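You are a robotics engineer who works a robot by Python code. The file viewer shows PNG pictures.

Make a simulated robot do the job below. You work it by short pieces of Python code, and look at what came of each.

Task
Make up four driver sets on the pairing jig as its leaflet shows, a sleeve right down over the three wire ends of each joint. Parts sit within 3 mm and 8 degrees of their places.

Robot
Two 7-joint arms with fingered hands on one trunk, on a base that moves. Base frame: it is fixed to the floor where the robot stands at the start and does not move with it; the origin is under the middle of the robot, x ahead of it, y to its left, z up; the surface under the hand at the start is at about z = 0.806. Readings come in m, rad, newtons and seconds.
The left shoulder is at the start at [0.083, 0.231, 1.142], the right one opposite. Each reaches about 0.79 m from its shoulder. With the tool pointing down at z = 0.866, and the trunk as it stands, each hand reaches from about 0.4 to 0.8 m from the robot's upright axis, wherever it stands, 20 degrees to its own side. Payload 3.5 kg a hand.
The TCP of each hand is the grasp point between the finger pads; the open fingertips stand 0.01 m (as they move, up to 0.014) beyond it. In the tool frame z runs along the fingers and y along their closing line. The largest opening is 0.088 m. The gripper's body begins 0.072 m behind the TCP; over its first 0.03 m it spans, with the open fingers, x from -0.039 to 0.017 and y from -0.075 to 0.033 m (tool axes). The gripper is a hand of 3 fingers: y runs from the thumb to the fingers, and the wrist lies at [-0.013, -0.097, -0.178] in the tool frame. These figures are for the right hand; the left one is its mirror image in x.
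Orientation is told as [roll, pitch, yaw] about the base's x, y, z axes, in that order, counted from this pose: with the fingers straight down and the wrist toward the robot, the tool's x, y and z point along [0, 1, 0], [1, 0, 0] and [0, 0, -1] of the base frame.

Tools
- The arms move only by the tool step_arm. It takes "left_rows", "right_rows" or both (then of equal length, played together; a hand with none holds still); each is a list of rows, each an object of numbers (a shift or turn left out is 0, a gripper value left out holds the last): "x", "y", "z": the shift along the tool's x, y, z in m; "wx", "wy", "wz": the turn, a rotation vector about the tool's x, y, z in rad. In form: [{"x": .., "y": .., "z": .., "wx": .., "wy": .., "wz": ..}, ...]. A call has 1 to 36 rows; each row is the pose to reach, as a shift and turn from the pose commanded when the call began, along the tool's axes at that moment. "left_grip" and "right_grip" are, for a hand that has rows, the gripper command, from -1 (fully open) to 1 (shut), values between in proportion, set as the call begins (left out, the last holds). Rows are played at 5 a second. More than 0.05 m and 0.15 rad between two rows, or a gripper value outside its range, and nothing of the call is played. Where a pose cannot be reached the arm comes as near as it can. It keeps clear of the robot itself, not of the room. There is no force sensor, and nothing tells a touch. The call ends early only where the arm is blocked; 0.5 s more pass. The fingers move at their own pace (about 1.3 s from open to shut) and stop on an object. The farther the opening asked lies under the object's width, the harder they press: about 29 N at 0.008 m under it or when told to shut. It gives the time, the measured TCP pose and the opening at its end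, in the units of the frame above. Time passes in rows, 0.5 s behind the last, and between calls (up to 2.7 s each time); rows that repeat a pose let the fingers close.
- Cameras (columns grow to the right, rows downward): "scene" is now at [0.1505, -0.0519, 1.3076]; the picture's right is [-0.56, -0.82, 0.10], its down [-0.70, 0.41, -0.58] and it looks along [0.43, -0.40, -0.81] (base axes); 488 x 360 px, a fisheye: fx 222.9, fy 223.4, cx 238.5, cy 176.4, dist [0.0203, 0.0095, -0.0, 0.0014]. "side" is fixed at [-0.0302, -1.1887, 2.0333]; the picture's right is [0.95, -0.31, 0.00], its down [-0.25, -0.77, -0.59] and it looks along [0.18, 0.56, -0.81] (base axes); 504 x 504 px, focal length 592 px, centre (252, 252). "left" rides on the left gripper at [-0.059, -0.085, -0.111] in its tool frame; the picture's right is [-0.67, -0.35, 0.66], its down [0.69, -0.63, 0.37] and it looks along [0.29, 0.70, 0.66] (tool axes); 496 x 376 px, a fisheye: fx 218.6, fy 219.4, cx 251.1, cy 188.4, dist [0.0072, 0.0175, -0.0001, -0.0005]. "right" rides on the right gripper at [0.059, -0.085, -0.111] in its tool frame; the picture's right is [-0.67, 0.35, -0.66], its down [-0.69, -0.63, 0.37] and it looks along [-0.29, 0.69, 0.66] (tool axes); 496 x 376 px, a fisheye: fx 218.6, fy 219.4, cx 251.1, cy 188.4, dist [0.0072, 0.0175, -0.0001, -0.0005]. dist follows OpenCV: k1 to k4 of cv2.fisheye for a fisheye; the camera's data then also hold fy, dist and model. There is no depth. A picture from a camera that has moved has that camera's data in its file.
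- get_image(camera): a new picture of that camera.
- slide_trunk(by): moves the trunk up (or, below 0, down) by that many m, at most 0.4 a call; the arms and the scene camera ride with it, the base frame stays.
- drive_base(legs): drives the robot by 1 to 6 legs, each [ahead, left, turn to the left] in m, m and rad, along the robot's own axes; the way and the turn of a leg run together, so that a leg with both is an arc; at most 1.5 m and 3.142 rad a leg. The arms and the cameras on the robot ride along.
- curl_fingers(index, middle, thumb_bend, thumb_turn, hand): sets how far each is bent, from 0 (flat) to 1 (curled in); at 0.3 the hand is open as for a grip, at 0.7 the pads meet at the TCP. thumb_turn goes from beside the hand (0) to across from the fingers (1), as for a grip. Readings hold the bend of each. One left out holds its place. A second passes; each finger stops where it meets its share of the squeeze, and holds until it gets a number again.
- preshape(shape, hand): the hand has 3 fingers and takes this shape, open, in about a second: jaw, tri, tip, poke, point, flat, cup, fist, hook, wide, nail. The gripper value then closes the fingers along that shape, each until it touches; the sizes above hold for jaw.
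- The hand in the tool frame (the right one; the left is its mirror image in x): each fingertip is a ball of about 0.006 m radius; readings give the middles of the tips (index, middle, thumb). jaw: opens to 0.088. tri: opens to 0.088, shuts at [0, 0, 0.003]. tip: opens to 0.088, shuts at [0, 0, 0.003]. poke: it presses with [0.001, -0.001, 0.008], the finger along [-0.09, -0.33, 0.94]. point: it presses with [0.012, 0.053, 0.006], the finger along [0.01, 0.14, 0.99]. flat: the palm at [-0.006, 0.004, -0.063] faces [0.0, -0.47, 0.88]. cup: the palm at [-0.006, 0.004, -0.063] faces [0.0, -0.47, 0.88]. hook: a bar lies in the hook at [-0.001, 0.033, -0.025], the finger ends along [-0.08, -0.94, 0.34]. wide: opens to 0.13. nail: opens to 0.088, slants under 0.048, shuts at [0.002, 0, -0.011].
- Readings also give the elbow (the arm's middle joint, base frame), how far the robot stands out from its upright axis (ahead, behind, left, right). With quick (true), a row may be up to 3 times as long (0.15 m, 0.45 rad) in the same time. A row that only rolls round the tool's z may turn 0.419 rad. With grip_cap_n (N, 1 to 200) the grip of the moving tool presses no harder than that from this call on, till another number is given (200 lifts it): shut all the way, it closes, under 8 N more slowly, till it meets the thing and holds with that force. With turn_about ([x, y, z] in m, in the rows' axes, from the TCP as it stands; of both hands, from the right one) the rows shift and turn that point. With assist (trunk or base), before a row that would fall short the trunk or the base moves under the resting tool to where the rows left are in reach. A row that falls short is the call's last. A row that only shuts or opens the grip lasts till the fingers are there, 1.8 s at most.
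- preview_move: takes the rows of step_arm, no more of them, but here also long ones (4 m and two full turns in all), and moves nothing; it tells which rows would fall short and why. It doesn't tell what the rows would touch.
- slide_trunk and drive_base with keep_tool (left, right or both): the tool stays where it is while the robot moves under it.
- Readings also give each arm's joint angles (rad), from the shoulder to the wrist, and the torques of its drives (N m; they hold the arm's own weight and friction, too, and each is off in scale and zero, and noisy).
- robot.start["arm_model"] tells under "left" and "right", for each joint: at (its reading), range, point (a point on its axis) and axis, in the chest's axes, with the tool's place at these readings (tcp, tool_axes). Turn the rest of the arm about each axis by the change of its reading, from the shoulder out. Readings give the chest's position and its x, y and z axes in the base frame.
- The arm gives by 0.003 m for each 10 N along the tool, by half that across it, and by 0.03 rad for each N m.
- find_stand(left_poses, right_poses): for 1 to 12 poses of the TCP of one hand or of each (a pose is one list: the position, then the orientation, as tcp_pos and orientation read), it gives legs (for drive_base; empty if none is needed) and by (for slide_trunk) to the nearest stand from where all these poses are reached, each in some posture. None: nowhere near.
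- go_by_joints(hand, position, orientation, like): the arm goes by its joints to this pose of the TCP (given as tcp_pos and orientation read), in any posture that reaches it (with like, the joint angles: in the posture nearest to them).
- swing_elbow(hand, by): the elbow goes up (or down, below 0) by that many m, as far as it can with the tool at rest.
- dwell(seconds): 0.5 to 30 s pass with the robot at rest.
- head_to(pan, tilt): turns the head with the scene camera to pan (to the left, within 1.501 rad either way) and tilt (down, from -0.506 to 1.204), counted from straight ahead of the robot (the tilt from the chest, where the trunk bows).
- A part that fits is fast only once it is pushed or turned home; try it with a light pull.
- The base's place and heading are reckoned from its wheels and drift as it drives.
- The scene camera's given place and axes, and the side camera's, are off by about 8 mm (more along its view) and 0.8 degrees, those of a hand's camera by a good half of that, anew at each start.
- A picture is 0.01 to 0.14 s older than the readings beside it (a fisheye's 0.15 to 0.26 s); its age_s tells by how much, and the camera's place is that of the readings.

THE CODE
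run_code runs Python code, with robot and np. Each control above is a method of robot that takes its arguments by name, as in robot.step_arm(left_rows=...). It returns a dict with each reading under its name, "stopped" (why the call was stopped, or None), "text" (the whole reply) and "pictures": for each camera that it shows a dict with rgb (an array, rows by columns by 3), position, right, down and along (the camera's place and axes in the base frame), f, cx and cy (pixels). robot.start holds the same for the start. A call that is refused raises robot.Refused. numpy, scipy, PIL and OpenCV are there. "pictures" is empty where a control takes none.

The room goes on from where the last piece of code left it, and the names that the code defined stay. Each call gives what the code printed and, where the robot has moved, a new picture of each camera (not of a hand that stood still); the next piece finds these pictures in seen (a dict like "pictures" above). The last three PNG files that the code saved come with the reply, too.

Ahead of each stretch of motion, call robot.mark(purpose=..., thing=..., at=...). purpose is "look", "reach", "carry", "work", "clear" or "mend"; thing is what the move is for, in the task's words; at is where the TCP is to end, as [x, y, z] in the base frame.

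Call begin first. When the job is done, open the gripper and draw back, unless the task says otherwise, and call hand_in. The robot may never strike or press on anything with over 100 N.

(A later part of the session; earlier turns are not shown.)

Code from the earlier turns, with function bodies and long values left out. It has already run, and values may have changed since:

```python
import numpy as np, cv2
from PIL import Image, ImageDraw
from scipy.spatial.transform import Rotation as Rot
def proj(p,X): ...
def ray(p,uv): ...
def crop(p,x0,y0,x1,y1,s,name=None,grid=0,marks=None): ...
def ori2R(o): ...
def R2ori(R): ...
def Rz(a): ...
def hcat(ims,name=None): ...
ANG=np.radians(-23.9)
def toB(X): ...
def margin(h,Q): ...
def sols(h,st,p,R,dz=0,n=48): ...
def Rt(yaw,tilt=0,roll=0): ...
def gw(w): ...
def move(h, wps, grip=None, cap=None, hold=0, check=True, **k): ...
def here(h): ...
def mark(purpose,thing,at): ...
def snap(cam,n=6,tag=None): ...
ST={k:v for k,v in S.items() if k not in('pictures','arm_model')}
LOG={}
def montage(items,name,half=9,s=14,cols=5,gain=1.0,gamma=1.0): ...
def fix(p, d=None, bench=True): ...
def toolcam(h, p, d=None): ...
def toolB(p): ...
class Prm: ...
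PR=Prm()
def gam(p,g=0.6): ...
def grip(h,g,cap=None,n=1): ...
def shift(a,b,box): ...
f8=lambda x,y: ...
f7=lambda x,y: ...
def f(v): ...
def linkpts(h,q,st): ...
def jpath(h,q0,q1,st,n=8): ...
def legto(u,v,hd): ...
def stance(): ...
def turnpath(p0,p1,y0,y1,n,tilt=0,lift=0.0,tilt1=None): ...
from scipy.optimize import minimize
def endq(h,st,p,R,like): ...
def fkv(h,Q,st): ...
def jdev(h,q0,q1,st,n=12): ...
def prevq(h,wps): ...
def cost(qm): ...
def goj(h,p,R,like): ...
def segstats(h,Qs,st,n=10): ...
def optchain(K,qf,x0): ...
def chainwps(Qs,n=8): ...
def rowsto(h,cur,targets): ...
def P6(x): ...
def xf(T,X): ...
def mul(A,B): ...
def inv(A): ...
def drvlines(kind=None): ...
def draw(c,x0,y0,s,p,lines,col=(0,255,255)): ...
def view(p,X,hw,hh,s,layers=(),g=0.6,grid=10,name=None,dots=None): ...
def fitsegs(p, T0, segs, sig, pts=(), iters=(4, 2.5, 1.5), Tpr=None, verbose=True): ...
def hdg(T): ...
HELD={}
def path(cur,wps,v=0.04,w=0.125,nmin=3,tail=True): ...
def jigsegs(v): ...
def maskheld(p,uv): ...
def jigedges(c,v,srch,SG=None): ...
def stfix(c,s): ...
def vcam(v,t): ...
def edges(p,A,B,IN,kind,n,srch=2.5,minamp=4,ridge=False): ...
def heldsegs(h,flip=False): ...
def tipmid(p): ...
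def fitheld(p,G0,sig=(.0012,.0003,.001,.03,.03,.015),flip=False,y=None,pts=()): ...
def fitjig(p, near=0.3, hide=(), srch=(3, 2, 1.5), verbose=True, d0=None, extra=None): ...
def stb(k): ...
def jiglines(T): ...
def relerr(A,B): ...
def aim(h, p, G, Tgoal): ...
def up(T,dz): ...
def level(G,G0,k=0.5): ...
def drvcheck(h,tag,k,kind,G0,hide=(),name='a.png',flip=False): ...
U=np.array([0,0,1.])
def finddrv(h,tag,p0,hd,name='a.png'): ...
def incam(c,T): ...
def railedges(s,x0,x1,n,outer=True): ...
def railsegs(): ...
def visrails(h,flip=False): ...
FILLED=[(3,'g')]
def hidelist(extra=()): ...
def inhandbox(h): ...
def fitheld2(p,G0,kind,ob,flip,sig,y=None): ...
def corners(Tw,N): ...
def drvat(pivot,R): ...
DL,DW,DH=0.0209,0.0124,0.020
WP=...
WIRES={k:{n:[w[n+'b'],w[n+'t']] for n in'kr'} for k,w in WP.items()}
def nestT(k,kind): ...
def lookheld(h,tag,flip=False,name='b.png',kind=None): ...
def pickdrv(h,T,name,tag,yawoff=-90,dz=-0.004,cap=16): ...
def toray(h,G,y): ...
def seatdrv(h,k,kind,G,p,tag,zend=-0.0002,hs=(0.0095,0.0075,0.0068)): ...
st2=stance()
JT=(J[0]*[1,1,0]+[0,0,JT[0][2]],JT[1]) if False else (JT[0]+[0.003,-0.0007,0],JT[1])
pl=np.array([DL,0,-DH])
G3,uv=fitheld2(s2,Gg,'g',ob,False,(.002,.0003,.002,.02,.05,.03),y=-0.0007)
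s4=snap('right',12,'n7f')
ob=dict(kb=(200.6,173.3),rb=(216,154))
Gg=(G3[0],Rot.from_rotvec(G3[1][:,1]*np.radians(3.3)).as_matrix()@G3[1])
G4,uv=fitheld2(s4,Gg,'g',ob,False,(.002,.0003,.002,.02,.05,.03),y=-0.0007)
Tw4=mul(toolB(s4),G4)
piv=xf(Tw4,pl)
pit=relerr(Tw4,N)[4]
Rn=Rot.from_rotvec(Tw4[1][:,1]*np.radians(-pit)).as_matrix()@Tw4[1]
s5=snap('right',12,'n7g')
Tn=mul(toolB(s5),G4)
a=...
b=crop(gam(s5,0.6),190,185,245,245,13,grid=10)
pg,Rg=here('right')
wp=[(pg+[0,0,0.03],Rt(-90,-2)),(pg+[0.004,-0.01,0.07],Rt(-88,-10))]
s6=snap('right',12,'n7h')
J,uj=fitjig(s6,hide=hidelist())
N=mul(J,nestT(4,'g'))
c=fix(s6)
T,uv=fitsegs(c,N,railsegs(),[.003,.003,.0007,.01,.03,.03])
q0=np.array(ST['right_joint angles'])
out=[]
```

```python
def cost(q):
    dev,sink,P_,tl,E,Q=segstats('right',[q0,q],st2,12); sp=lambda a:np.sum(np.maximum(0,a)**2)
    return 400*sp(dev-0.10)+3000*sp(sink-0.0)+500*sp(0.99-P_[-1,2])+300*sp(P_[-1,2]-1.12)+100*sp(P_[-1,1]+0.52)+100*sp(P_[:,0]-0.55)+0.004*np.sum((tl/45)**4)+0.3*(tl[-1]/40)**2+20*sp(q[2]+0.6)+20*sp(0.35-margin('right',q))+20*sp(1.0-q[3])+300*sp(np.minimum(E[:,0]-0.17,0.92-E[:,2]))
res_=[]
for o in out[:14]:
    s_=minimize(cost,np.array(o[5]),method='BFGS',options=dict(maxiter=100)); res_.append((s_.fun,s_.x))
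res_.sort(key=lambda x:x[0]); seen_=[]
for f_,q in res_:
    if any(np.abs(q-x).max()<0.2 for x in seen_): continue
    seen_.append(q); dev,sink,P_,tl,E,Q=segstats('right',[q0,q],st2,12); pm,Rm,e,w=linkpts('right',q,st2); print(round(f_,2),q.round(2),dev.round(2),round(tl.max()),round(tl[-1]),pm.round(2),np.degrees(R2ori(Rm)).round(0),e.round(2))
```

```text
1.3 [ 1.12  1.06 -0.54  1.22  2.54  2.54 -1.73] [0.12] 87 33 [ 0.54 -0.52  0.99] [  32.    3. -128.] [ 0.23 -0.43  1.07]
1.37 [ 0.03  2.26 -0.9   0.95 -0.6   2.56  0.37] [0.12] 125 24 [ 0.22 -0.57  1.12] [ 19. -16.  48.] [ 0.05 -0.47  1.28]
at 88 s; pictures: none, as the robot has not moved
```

```python
p0,R_=here('right'); test=[([0.3,-0.35,0.95],Rt(90)),([0.28,-0.05,0.9],Rt(90))]
for end in([0.3,-0.62,0.97],[0.2,-0.65,0.95],[0.35,-0.5,0.95],[0.25,-0.55,0.92],[0.1,-0.62,0.92]):
    for y1 in(90,-270):
        for roll in(0,-25):
            wp=[(p0*(1-t)+np.array(end)*t,Rt(-88+(y1+88)*t,-10*(1-t),roll*np.sin(np.pi*t))) for t in np.linspace(0,1,7)[1:]]
            n,m,tx=prevq('right',wp+test); print(end,y1,roll,n,m,tx[:120].replace('right hand would fall short',''))
```

```text
[0.3, -0.62, 0.97] 90 0 47 24 : row 20, 21, 22, 23, 24 (row 20: the arm would meet the robot's body; short by 0.063 m and 0
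[0.3, -0.62, 0.97] 90 -25 49 25 : row 10, 11, 12, 13, 14, 15, 16, 17, 18, 19, 20, 21, 22, 23, 24, 25 (row 10: joint 5, 6 at i
[0.3, -0.62, 0.97] -270 0 48 24 : row 7, 8, 9, 10, 11, 12, 13, 14, 15, 16, 17, 18, 19, 20, 21, 22, 23, 24 (row 7: joint 6, 7 
[0.3, -0.62, 0.97] -270 -25 49 25 : row 7, 8, 9, 10, 11, 12, 13, 14, 15, 16, 17, 18, 19, 20, 21, 22, 23, 24, 25 (row 7: joint 6
[0.2, -0.65, 0.95] 90 0 49 25 : row 21, 22, 23, 24, 25 (row 21: the arm would meet the robot's body; short by 0.064 m and 0
[0.2, -0.65, 0.95] 90 -25 51 26 : row 5, 6, 7, 10, 11, 12, 13, 14, 15, 16, 17, 18, 19, 20, 21, 22, 23, 24, 25, 26 (row 5: joi
[0.2, -0.65, 0.95] -270 0 50 25 : row 7, 8, 9, 10, 11, 12, 13, 14, 15, 16, 17, 18, 19, 20, 21, 22, 23, 24, 25 (row 7: joint 6
[0.2, -0.65, 0.95] -270 -25 51 26 : row 8, 9, 10, 11, 12, 13, 14, 15, 16, 17, 18, 19, 20, 21, 22, 23, 24, 25, 26 (row 8: joint 
[0.35, -0.5, 0.95] 90 0 44 22 : row 18, 19, 20, 21, 22 (row 18: the arm would meet the robot's body; short by 0.066 m and 0
[0.35, -0.5, 0.95] 90 -25 45 23 : row 11, 12, 13, 14, 15, 16, 17, 18, 19, 20, 21, 22, 23 (row 11: joint 5, 6 at its end (1 is
[0.35, -0.5, 0.95] -270 0 44 22 : row 6, 7, 8, 9, 10, 11, 12, 13, 14, 15, 16, 17, 18, 19, 20, 21, 22 (row 6: joint 6, 7 at it
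[0.35, -0.5, 0.95] -270 -25 45 23 : row 6, 7, 8, 9, 10, 11, 12, 13, 14, 15, 16, 17, 18, 19, 20, 21, 22, 23 (row 6: joint 6, 7 a
[0.25, -0.55, 0.92] 90 0 46 23 : row 19, 20, 21, 22, 23 (row 19: the arm would meet the robot's body; short by 0.071 m and 0
[0.25, -0.55, 0.92] 90 -25 48 24 : row 5, 6, 7, 8, 9, 10, 11, 12, 13, 14, 15, 16, 17, 18, 19, 20, 21, 22, 23, 24 (row 5: joint
[0.25, -0.55, 0.92] -270 0 47 24 : row 7, 8, 9, 10, 11, 12, 13, 14, 15, 16, 17, 18, 19, 20, 21, 22, 23, 24 (row 7: joint 6, 7 
[0.25, -0.55, 0.92] -270 -25 47 24 : row 7, 8, 9, 10, 11, 12, 13, 14, 15, 16, 17, 18, 19, 20, 21, 22, 23, 24 (row 7: joint 6, 7 
[0.1, -0.62, 0.92] 90 0 50 25 : row 21, 22, 23, 24, 25 (row 21: the arm would meet the robot's body; short by 0.061 m and 0
[0.1, -0.62, 0.92] 90 -25 52 26 : row 4, 5, 6, 7, 8, 9, 10, 11, 12, 13, 14, 15, 16, 17, 18, 19, 20, 21, 22, 23, 24, 25, 26 (r
[0.1, -0.62, 0.92] -270 0 51 26 : row 9, 10, 11, 12, 13, 14, 15, 16, 17, 18, 19, 20, 21, 22, 23, 24, 25, 26 (row 9: joint 6, 
[0.1, -0.62, 0.92] -270 -25 52 26 : row 8, 9, 10, 11, 12, 13, 14, 15, 16, 17, 18, 19, 20, 21, 22, 23, 24, 25, 26 (row 8: joint
at 88 s; pictures: scene, side
```

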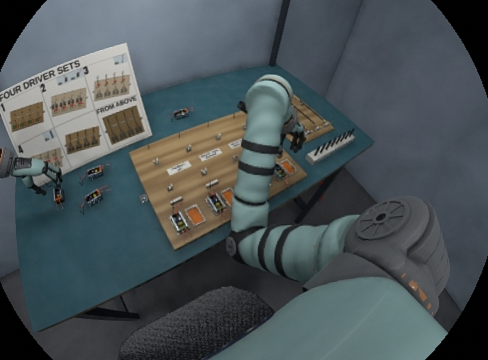

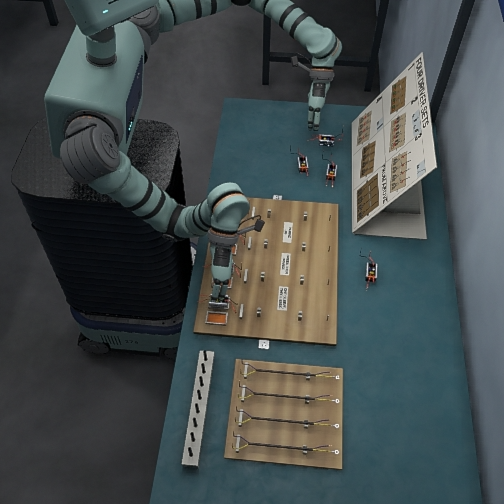

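```python
HP=np.array([[0,0,0.01],[0,0.04,0.005],[0,-0.04,0.005],[0.075,-0.085,-0.11],[0,0.045,-0.06],[0,-0.13,-0.2],[0,-0.06,-0.16]])
def lowest(h,Qs,st):
    t=np.linspace(0,1,17)[:,None]; Q=np.vstack([a*(1-t)+b*t for a,b in zip(Qs[:-1],Qs[1:])]); P_,R,E,Wr=fkv(h,Q,st)
    X=(P_[:,None]+np.einsum('nij,kj->nki',R,HP*[1 if h=='right' else -1,1,1])).reshape(-1,3); X=X[X[:,0]>0.19]; return X[:,2].min() if len(X) else 2
def cost2(q,tz):
    dev,sink,P_,tl,E,Q=segstats('right',[q0,q],st2,12); sp=lambda a:np.sum(np.maximum(0,a)**2)
    return 400*sp(dev-tz)+3000*sp(sink-0.0)+500*sp(0.97-P_[-1,2])+300*sp(P_[-1,2]-1.12)+100*sp(P_[-1,1]+0.5)+100*sp(P_[:,0]-0.5)+0.006*np.sum((tl/45)**4)+0.3*(tl[-1]/40)**2+20*sp(q[2]+0.7)+20*sp(0.4-margin('right',q))+20*sp(1.2-q[3])+300*sp(np.minimum(E[:,0]-0.17,0.92-E[:,2]))+20*sp(q[4]+0.3)
cands=[]
for tz in(0.10,0.14,0.18):
    for x0 in([0.03,2.26,-0.9,0.95,-0.6,2.56,0.37],[0.44,2.21,-0.58,1.64,-2.06,2.54,-1.17]):
        s_=minimize(cost2,np.array(x0),args=(tz,),method='BFGS',options=dict(maxiter=100)); q=s_.x
        if any(np.abs(q-x).max()<0.1 for x in cands): continue
        cands.append(q); dev,sink,P_,tl,E,Q=segstats('right',[q0,q],st2,12); pm,Rm,e,w=linkpts('right',q,st2); print(q.round(2),dev.round(2),round(tl.max()),round(tl[-1]),pm.round(2),np.degrees(R2ori(Rm)).round(0),e.round(2),'low',round(lowest('right',[q0,q],st2),3))
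cands.sort(key=lambda q:segstats('right',[q0,q],st2,12)[3].max())
for q in cands:
    if lowest('right',[q0,q],st2)<0.885: continue
    pm,Rm,e,w=linkpts('right',q,st2); mark('clear','green driver in the fourth nest',pm)
    try: r=goj('right',pm,Rm,q); print('went',q.round(2)); break
    except robot.Refused as e: print('refused',e)
```

```text
[ 0.17  2.23 -0.93  1.12 -0.48  2.52  0.53] [0.14] 124 40 [ 0.24 -0.53  1.13] [ 30. -28.  44.] [ 0.03 -0.48  1.28] low 0.893
[ 0.31  2.21 -0.69  1.15 -0.95  2.5   0.59] [0.17] 104 26 [ 0.23 -0.51  1.13] [ 23. -13.  63.] [ 0.03 -0.48  1.28] low 0.893
[ 0.49  2.19 -0.68  1.19 -1.22  2.48  0.5 ] [0.19] 96 14 [ 0.23 -0.53  1.12] [14. -4. 75.] [ 0.02 -0.48  1.28] low 0.893
right bench [ 0.2286 -0.5276  1.1246] rpy [14.  -4.2 74.6] open 0.0362 q [0.49, 2.24, -0.74, 1.2, -1.17, 2.48, 0.45] elb [ 0.02 -0.47  1.29]
went [ 0.49  2.19 -0.68  1.19 -1.22  2.48  0.5 ]
at 92 s; pictures: scene, right, side
```

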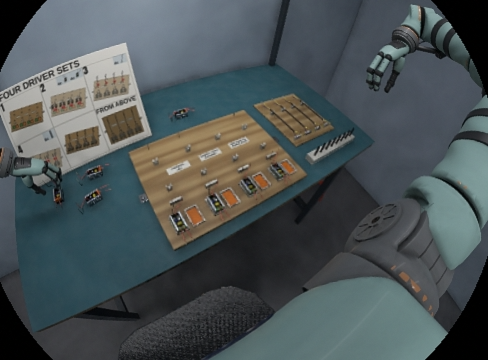

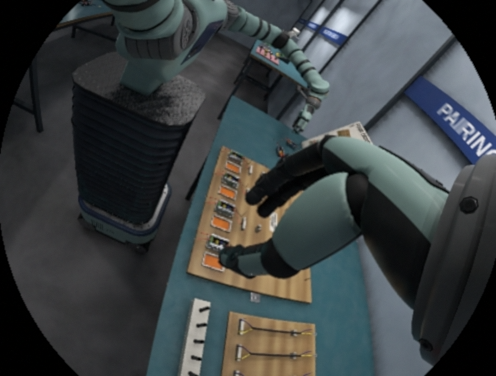

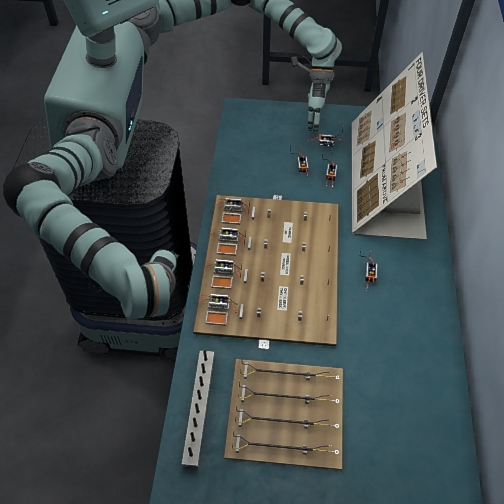

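```python
snap('right',8,'park')
for t,pts in(('n3a',[(279.6,246),(279.3,250),(276,254.5),(270,256.5),(262,259.5),(252,262.5),(240,264.5),(230,266.5)]),):
    c=toolcam('left',LOG[t]); print(c['position'].round(4))
    for uv in pts:
        d=ray(c,uv); print(uv,'dy/dz %.3f'%(d[1]/d[2]),'y at z=-3mm %.1f'%(1e3*(c['position'][1]+d[1]/d[2]*(-0.003-c['position'][2]))),'on x=0:',((c['position']+d*(0-c['position'][0])/d[0])*1e3).round(1))
    for uv in[(266,244.5),(276,248)]:
        d=ray(c,uv); print('cap',uv,[((c['position']+d*(x-c['position'][0])/d[0])*1e3).round(1).tolist() for x in(-0.008,-0.004,0)])
# the right hand with its driver, seen nearly side-on by the left camera
ims=[]
for t in('n5c','n3c'):
    p=LOG[t]; c=fix(p); s=p['st']; Tr=(toB(s['right_tcp_pos']),Rz(-ANG)@ori2R(s['right_orientation'])); cc=incam(c,Tr); print(cc['position'].round(3))
    ys=np.arange(-0.06,0.06,0.0002); zs=np.arange(-0.08,0.03,0.0002); Y,Z=np.meshgrid(ys,zs); uv=proj(cc,np.stack([0*Y,Y,Z],-1)).astype(np.float32)
    im=cv2.remap(gam(p,0.7)['rgb'],uv[...,0],uv[...,1],cv2.INTER_CUBIC)
    for y in np.arange(-0.05,0.051,0.01):
        for z in np.arange(-0.07,0.021,0.01): cv2.circle(im,(int((y+0.06)/0.0002),int((z+0.08)/0.0002)),2 if abs(y)+abs(z)>1e-6 else 5,(255,255,0),-1)
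    ims.append(im)
hcat(ims,'a.png')
```

```text
[-0.0589 -0.0885 -0.116 ]
(279.6, 246) dy/dz 0.562 y at z=-3mm -25.0 on x=0: [  0.  -15.9  13.2]
(279.3, 250) dy/dz 0.544 y at z=-3mm -27.0 on x=0: [  0.  -20.2   9.6]
(276, 254.5) dy/dz 0.535 y at z=-3mm -28.1 on x=0: [ -0.  -25.5   1.8]
(270, 256.5) dy/dz 0.549 y at z=-3mm -26.4 on x=0: [  0.  -28.5  -6.8]
(262, 259.5) dy/dz 0.567 y at z=-3mm -24.4 on x=0: [  0.  -32.4 -17.1]
(252, 262.5) dy/dz 0.594 y at z=-3mm -21.4 on x=0: [  0.  -36.1 -27.8]
(240, 264.5) dy/dz 0.638 y at z=-3mm -16.4 on x=0: [  0.  -38.9 -38.3]
(230, 266.5) dy/dz 0.675 y at z=-3mm -12.2 on x=0: [  0.  -41.3 -46. ]
cap (266, 244.5) [[-8.0, -28.0, -19.7], [-4.0, -23.2, -12.1], [0.0, -18.5, -4.6]]
cap (276, 248) [[-8.0, -28.5, -10.3], [-4.0, -23.8, -2.0], [0.0, -19.1, 6.4]]
[ 0.437  0.153 -0.089]
[ 0.495  0.231 -0.103]
at 92 s; pictures: a.png
```

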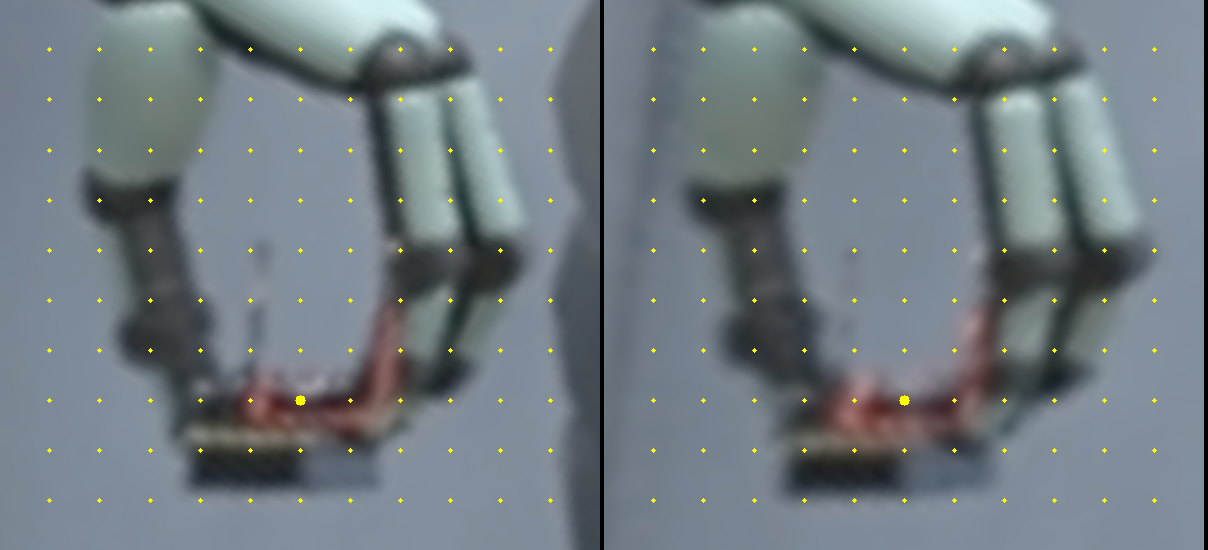

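```python
g2=np.array([0.5465,0.2005,0.8185])
mark('reach','orange driver by the leaflet',g2)
r=move('left',[(g2+0.062*U,Rt(-89.3))],grip=gw(0.046))
T=finddrv('left','d2',g2,0.7)
```

```text
left bench [0.5456 0.2029 0.8815] rpy [ -0.3  -0.  -89.4] open 0.0454 q [1.44, 0.88, -1.23, 1.04, 2.56, -1.43, -0.86] elb [0.29 0.4  1.1 ]
fit n 43 rms/sig 0.39 d(mm,deg) [-1.14  0.35 -0.27  0.   -0.   -2.03] sd [0.3  0.34 0.65 0.01 0.01 0.38]
[0.5454 0.2009 0.8224] -1.3
at 93 s; pictures: scene, left, side, a.png
```

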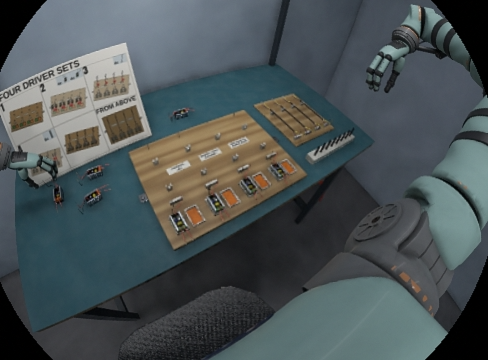

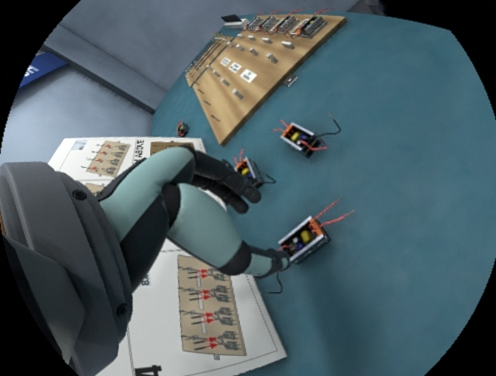

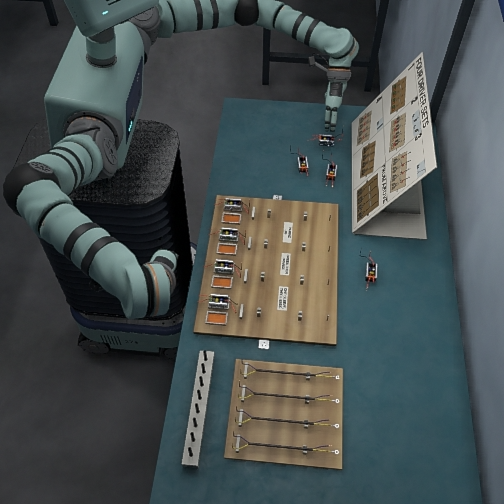

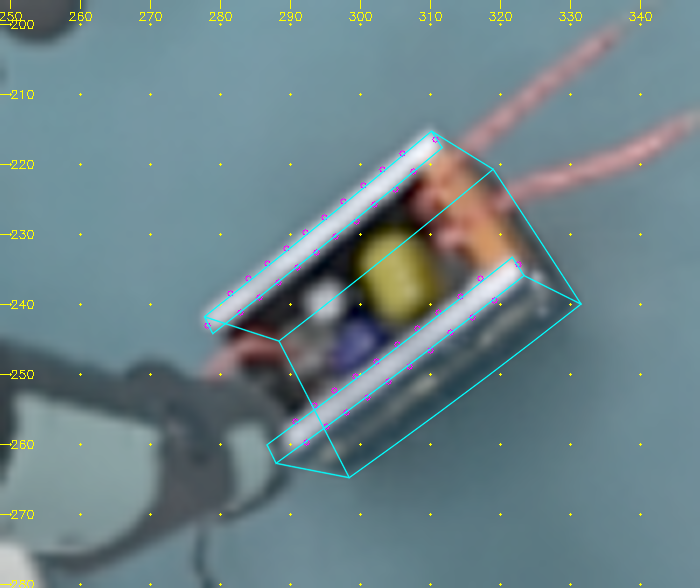

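```python
def nestpos(k,kind): return mul(JT,nestT(k,kind))[0]+[0,0,-0.003]
def carry_o(k,pg,Rg,mid,name):
    n=nestpos(k,'o'); mark('carry',name,n)
    move('left',[(pg+0.035*U,Rg)]+mid+[(n+[0,0.02,0.07],Rt(-90)),(n+[-0.001,-0.001,0.043],Rt(-90))],w=0.14)
pg,Rg=pickdrv('left',T,'orange driver by the leaflet','d2',dz=-0.0035)
carry_o(1,pg,Rg,[(pg+[-0.03,-0.025,0.08],Rg)],'orange driver by the leaflet')
G=lookheld('left','n2a',kind='o')
p=LOG['n2a']; J,uj=fitjig(p,hide=hidelist()); N=mul(J,nestT(1,'o')); print(relerr(mul(toolB(p),G),N))
view(fix(p),N[0],100,100,5,[(jiglines(J),(255,128,0))],name='a.png',dots=uj)
```

```text
left bench [0.5468 0.2005 0.8199] rpy [  0.2   0.2 -91.2] open 0.0454 q [1.34, 0.78, -1.21, 0.93, 2.5, -1.39, -0.99] elb [0.29 0.38 1.06]
fit n 32 rms/sig 0.45 d(mm,deg) [ 1.6  -1.57 -2.29  0.   -0.    0.19] sd [0.24 0.51 0.66 0.01 0.01 0.41]
in tool before closing [ 0.0002  0.0013 -0.0002] [-0.0007  0.     -0.0018]
left bench [0.5468 0.2007 0.82  ] rpy [  0.3   0.3 -91.2] open 0.0193 q [1.34, 0.78, -1.21, 0.93, 2.5, -1.39, -0.99] elb [0.29 0.38 1.06]
[[-0.0045, 0.0151, 0.0041], [0.0097, 0.0164, 0.0034], [0.0005, -0.0171, 0.0023]]
left bench [ 0.3061 -0.1261  0.8755] rpy [  0.1  -0.2 -89.9] open 0.0183 q [1.7, 0.44, -1.51, 1.8, 1.58, -0.81, 0.42] elb [0.33 0.25 1.12]
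fit n 30 rms/sig 0.55 d(mm,deg) [ 0.46  0.22  0.81  0.7   0.12 -0.37] sd [0.22 0.3  0.4  0.48 0.73 0.57]
G [-0.0002 -0.0007 -0.001 ] tips mid -0.0009
jig n 132 mad 0.28 d [-1.56 -1.24  0.26 -0.08  0.06  0.17] sd [0.12 0.14 0.33 0.09 0.08 0.06]
[-0.56 -0.66 42.36  0.57 -0.3   0.13]
at 100 s; pictures: scene, left, side, b.png, a.png
```

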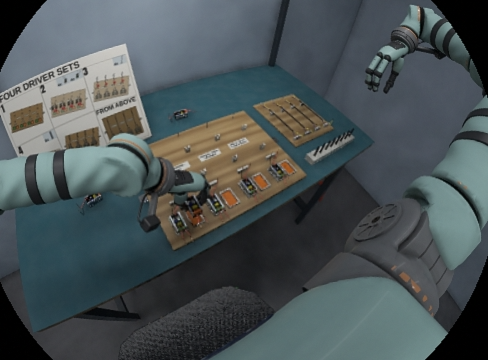

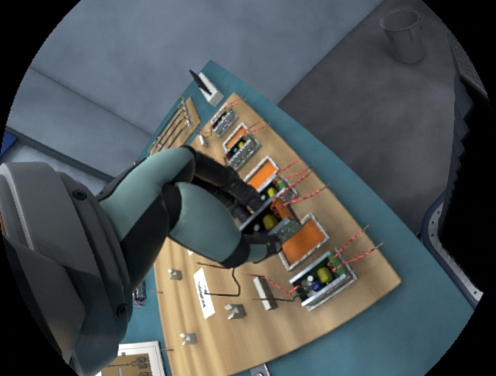

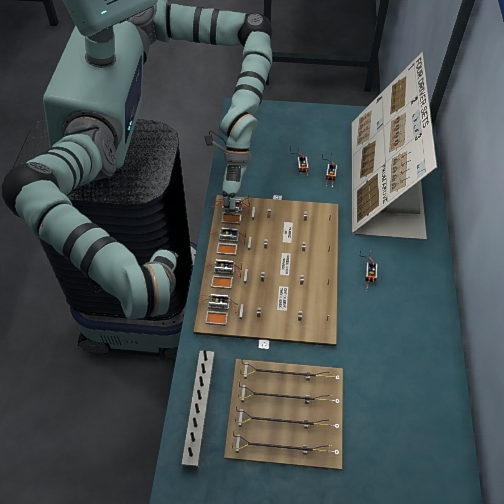

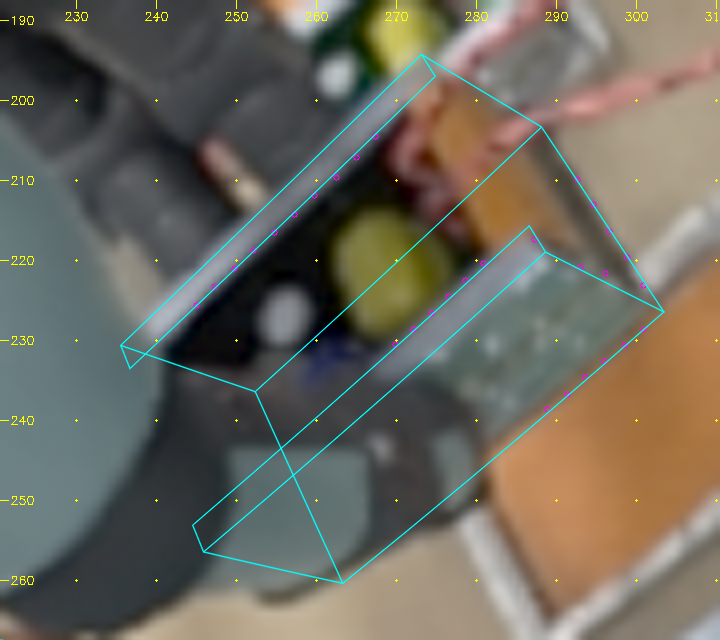

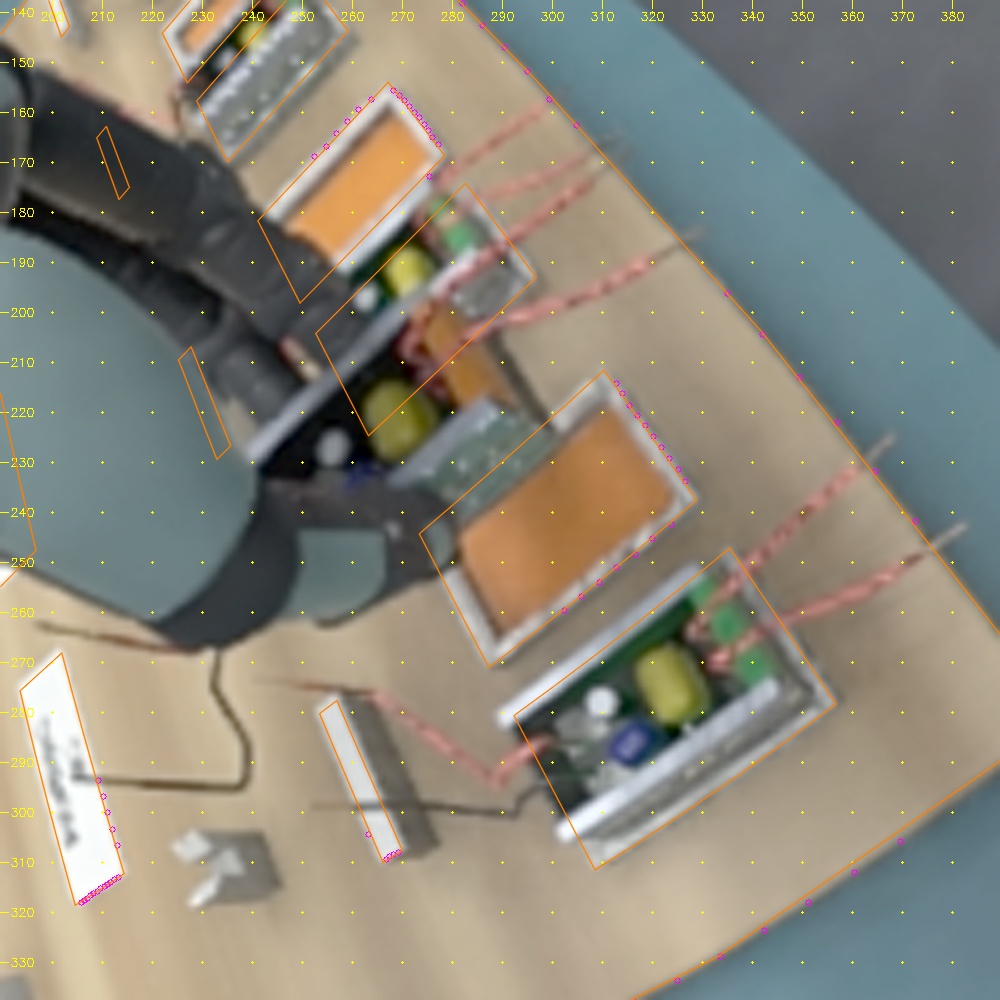

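```python
lib10=r'''
def hitbox(o,X,T,half,c):
    Ti=inv(T); o_=xf(Ti,o)-c; d=xf(Ti,X)-c-o_; d=np.where(abs(d)<1e-9,1e-9,d); t0=(-half-o_)/d; t1=(half-o_)/d
    a=np.minimum(t0,t1).max(1); b=np.maximum(t0,t1).min(1); return (a<b)&(a<1.08)&(b>0)
def fitjig(p,near=0.3,hide=(),srch=(3,2,1.5),verbose=True,d0=None,extra=None,filled=None):
    c=fix(p); v=dict(PR.v); v['jig']=np.zeros(4); SG=jigsegs(v); T0=JT if d0 is None else d0
    Q=Prm(); Q.add('d',np.zeros(6),[.006,.006,.004,.003,.003,.01]); Q.add('b',0.2,0.15); o=np.array([-0.15,0,0.]); o[1]=np.clip(xf(inv(T0),toolB(p)[0])[1],-.2,.2); ow=xf(T0,o)
    fl=[(i//3+1,'go'[i%3]) for i in hide]
    def mk(d): R=Rot.from_rotvec(d[3:]).as_matrix(); return (R@(T0[0]-ow)+ow+d[:3],R@T0[1])
    def f(v): return (((proj(c,xf(mk(v['d']),XX))-UV)*NR).sum(1)-v['b']*BL)/SS
    for sr in srch:
        T=mk(Q.v['d']); D=[]
        for i,s in enumerate(SG):
            A,B,IN=[xf(T,x) for x in s[:3]]; dist=np.linalg.norm((A+B)/2-c['position'])
            if dist>near and not 12<=i<16: continue
            n=int(np.clip(np.linalg.norm(proj(c,A)-proj(c,B))/3.5,1,60 if 12<=i<16 else 14))
            t,uv,nr=edges(c,A,B,IN,s[3],n,srch=sr,minamp=3.5)
            if not len(t): continue
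            k=maskheld(p,uv); X=s[0]+np.outer(t,s[1]-s[0])
            for kk,kd in fl: k&=~hitbox(c['position'],xf(T,X),mul(T,nestT(kk,kd)),np.array([DL+.001,DW+.001,0.0075]),np.array([0,0,-0.0065]))
            if extra is not None: k&=extra(uv)
            if k.any(): D.append((X[k],uv[k],nr[k],np.full(k.sum(),s[5]=='lab'),np.full(k.sum(),0.35 if dist<0.22 else 0.7)))
        XX,UV,NR,BL,SS=[np.concatenate([d[i] for d in D]) for i in range(5)]; Q.solve(f)
    e=f(Q.v)*SS
    if verbose: print('jig n',len(e),'mad %.2f'%(1.48*np.median(abs(e))),'d',np.r_[Q.v['d'][:3]*1e3,np.degrees(Q.v['d'][3:])].round(2),'sd',np.r_[Q.sd['d'][:3]*1e3,np.degrees(Q.sd['d'][3:])].round(2))
    return mk(Q.v['d']),UV
'''
open('lib10.py','w').write(lib10); exec(lib10)
JT=(JT[0]+[-0.0015,0,0],JT[1])
J,uj=fitjig(p,hide=hidelist()); N=mul(J,nestT(1,'o')); print(relerr(mul(toolB(p),G),N))
ct=toolcam('left',p); c=fix(p); N1=mul(J,nestT(1,'g'))
montage([(ct,proj(ct,xf(G,WP['o'][k])),'o '+k) for k in['kt','kb','rt']]+[(c,proj(c,xf(N1,WP['g'][k])),'g '+k) for k in['kt','kb','rt','rb']],'b.png',half=7,s=16,cols=4,gamma=0.9)
view(fix(p),N[0]+[0.02,0.01,0],100,90,5,[(jiglines(J),(255,128,0))],name='a.png',dots=uj)
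```

```text
jig n 202 mad 0.18 d [-0.06 -1.31  0.05 -0.05  0.03  0.25] sd [0.09 0.09 0.28 0.08 0.07 0.04]
[-0.54 -0.56 42.58  0.55 -0.28  0.06]
at 100 s; pictures: b.png, a.png
```

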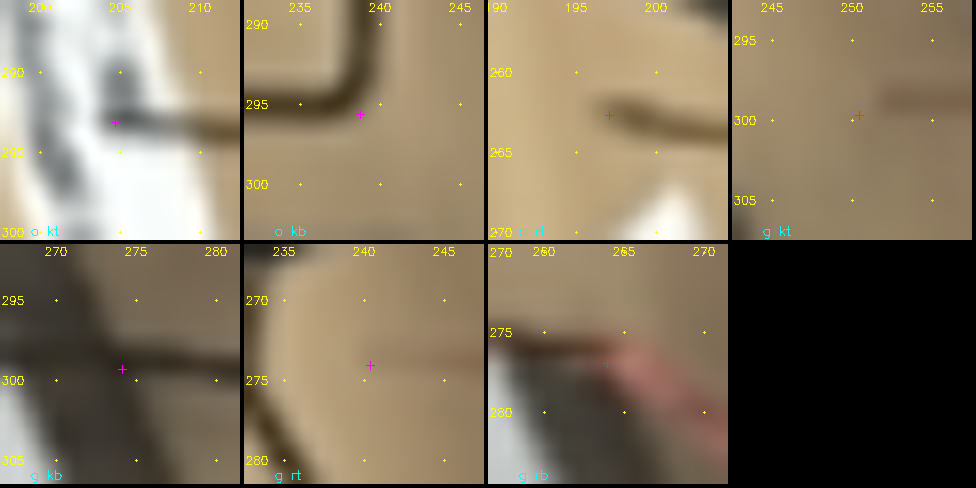

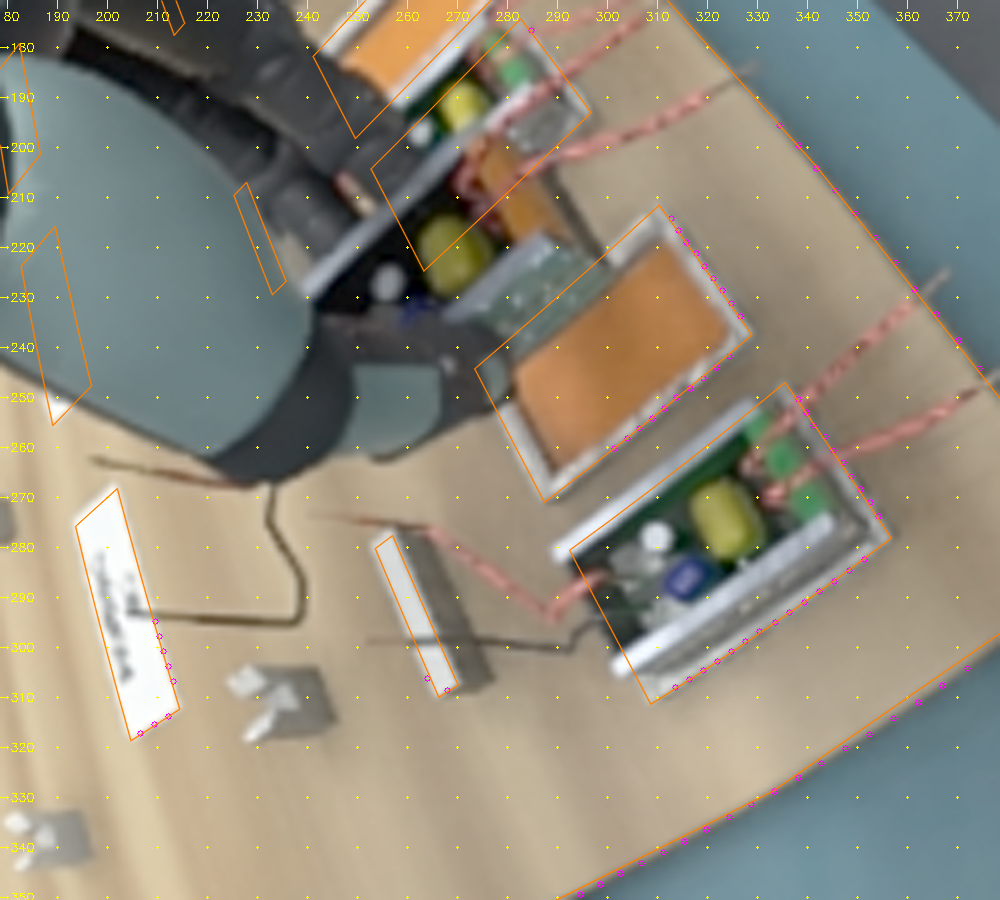

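```python
def seatdrv(h,k,kind,G,p,tag,zend=-0.0002,hs=(0.0100,0.0082,0.0075),du=0.0002):
    J,uj=fitjig(p,hide=hidelist(),verbose=False); off=lambda N,z:(N[0]+[du,0,z],N[1]); N=mul(J,nestT(k,kind)); q=p
    for i,z in enumerate(hs):
        tg=aim(h,q,G,off(N,z)); move(h,[(tg[0]+[-0.0008,-0.0008,0.012],tg[1]),(tg[0]+[0,0,0.004],tg[1]),tg] if i==0 else [tg],v=0.013)
        q=snap(h,12,tag+'b%d'%i); q['held']=True; J,uj=fitjig(q,hide=hidelist([(k,kind)]),verbose=False); N=mul(J,nestT(k,kind)); sh=shift(p['rgb'],q['rgb'],inhandbox(h)); e=relerr(mul(toolB(q),G),off(N,0)); print('above',e,'slip px',sh)
        if np.abs(e[:2]).max()>3 or sh is None or np.abs(sh[0]).max()>1.2: raise RuntimeError('check')
        if abs(e[0])<0.45 and abs(e[1])<0.7 and abs(e[5])<0.6: break
    tg=aim(h,q,G,off(N,zend)); move(h,[(tg[0]+[0,0,0.0062],tg[1]),tg],v=0.004)
    s=snap(h,12,tag+'c'); s['held']=True; J,uj=fitjig(s,hide=hidelist([(k,kind)]),verbose=False); N=mul(J,nestT(k,kind)); print('down',relerr(mul(toolB(s),G),N),'slip px',shift(q['rgb'],s['rgb'],inhandbox(h)),'dtorque',np.round(np.array(s['st'][h+'_joint torques'])-q['st'][h+'_joint torques'],1))
    view(fix(s),N[0]+[0.012,0.012,-0.005],68,65,7,[([xf(N,l) for l in drvlines(kind)],(0,255,255))],name='a.png')
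    return s,J,N
G=level(toray('left',G,tipmid(p)),HELD['left'],0.5)
s,J,N=seatdrv('left',1,'o',G,p,'n2')
```

```text
left bench [ 0.307  -0.1242  0.8418] rpy [ -0.4  -0.5 -90. ] open 0.0188 q [1.62, 0.41, -1.54, 1.76, 1.51, -0.78, 0.4] elb [0.32 0.26 1.1 ]
above [ 0.03 -0.13  9.74 -0.23  0.22  0.1 ] slip px (array([-0.55,  0.01], dtype=float32), 0.94)
left bench [ 0.3052 -0.1252  0.8326] rpy [ -0.   -0.1 -90. ] open 0.0187 q [1.61, 0.4, -1.55, 1.75, 1.48, -0.78, 0.4] elb [0.32 0.25 1.09]
down [-1.33 -0.38  1.26  0.12 -0.08  0.02] slip px (array([0.09, 0.89], dtype=float32), 0.87) dtorque [-1.1  0.8 -1.8 -1.4 -0.5 -0.7 -0.1]
at 102 s; pictures: scene, left, side, a.png
```

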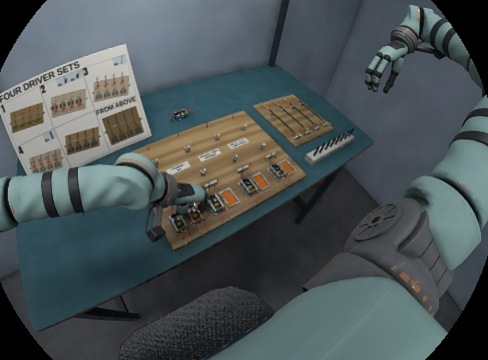

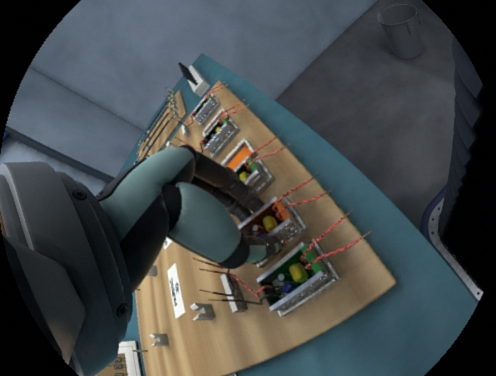

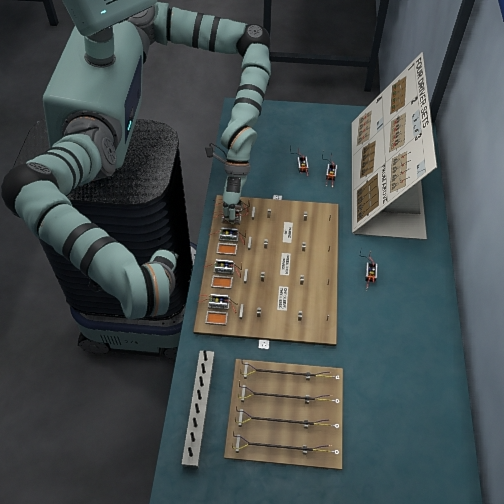

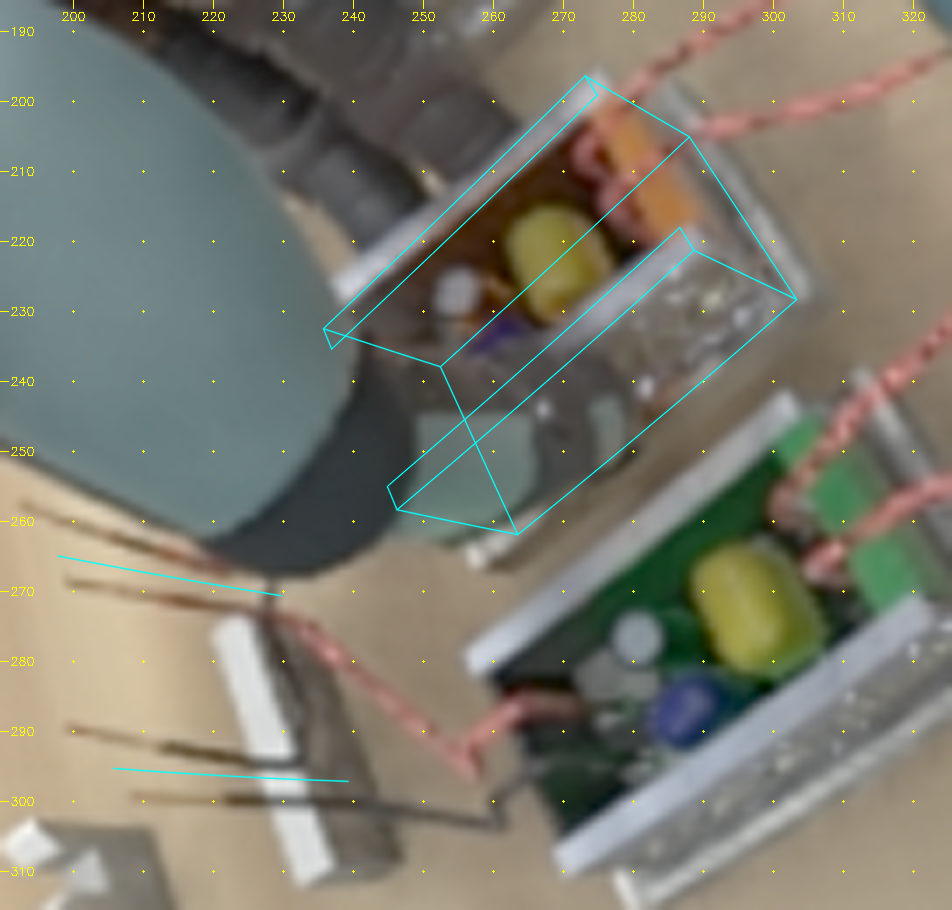

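```python
import inspect
s=LOG['n2c']
Image.fromarray(cv2.resize(gam(s,0.6)['rgb'],None,fx=2.4,fy=2.4,interpolation=cv2.INTER_CUBIC)).save('a.png')
ob={'kt':(199,289.7),'kb':(233.5,294.7),'rt':(192.5,258)}
G2,uv=fitheld2(s,G,'o',ob,False,(.002,.0003,.002,.1,.05,.03))
Tw=mul(toolB(s),G2); print(relerr(Tw,N)); corners(Tw,N)
view(fix(s),N[0]+[0.012,0.012,-0.005],68,65,8,[([xf(Tw,l) for l in drvlines('o')],(0,255,255)),([xf(N,l) for l in drvlines('o')],(255,255,0))],name='b.png',dots=uv)
view(fix(s),N[0]+[0.012,0.012,-0.005],68,65,8,name='c.png')
print(G,G2)
```

```text
fit n 24 rms/sig 0.85 d(mm,deg) [-0.14 -0.13 -0.39  1.77  5.03  1.67] sd [0.31 0.25 0.32 0.42 1.07 0.69]
[-1.47 -0.05  1.65  1.93 -5.11 -1.72]
{'fl': [21.5, 12.3, 4.0], 'fr': [20.8, -12.4, 3.2], 'bl': [-20.1, 13.6, 0.3], 'br': [-20.8, -11.2, -0.5]}
(array([-0.0003826 , -0.000875  , -0.00132809]), array([[ 0.99997811, -0.00653132, -0.00106159],
       [-0.00652472, -0.99996007,  0.00610694],
       [-0.00110143, -0.00609988, -0.99998079]])) (array([-0.00052227, -0.00120013, -0.00172174]), array([[ 0.99578036,  0.02074912, -0.0893921 ],
       [ 0.02401208, -0.99907824,  0.03558216],
       [-0.0885714 , -0.0375785 , -0.99536072]]))
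at 102 s; pictures: a.png, b.png, c.png
```

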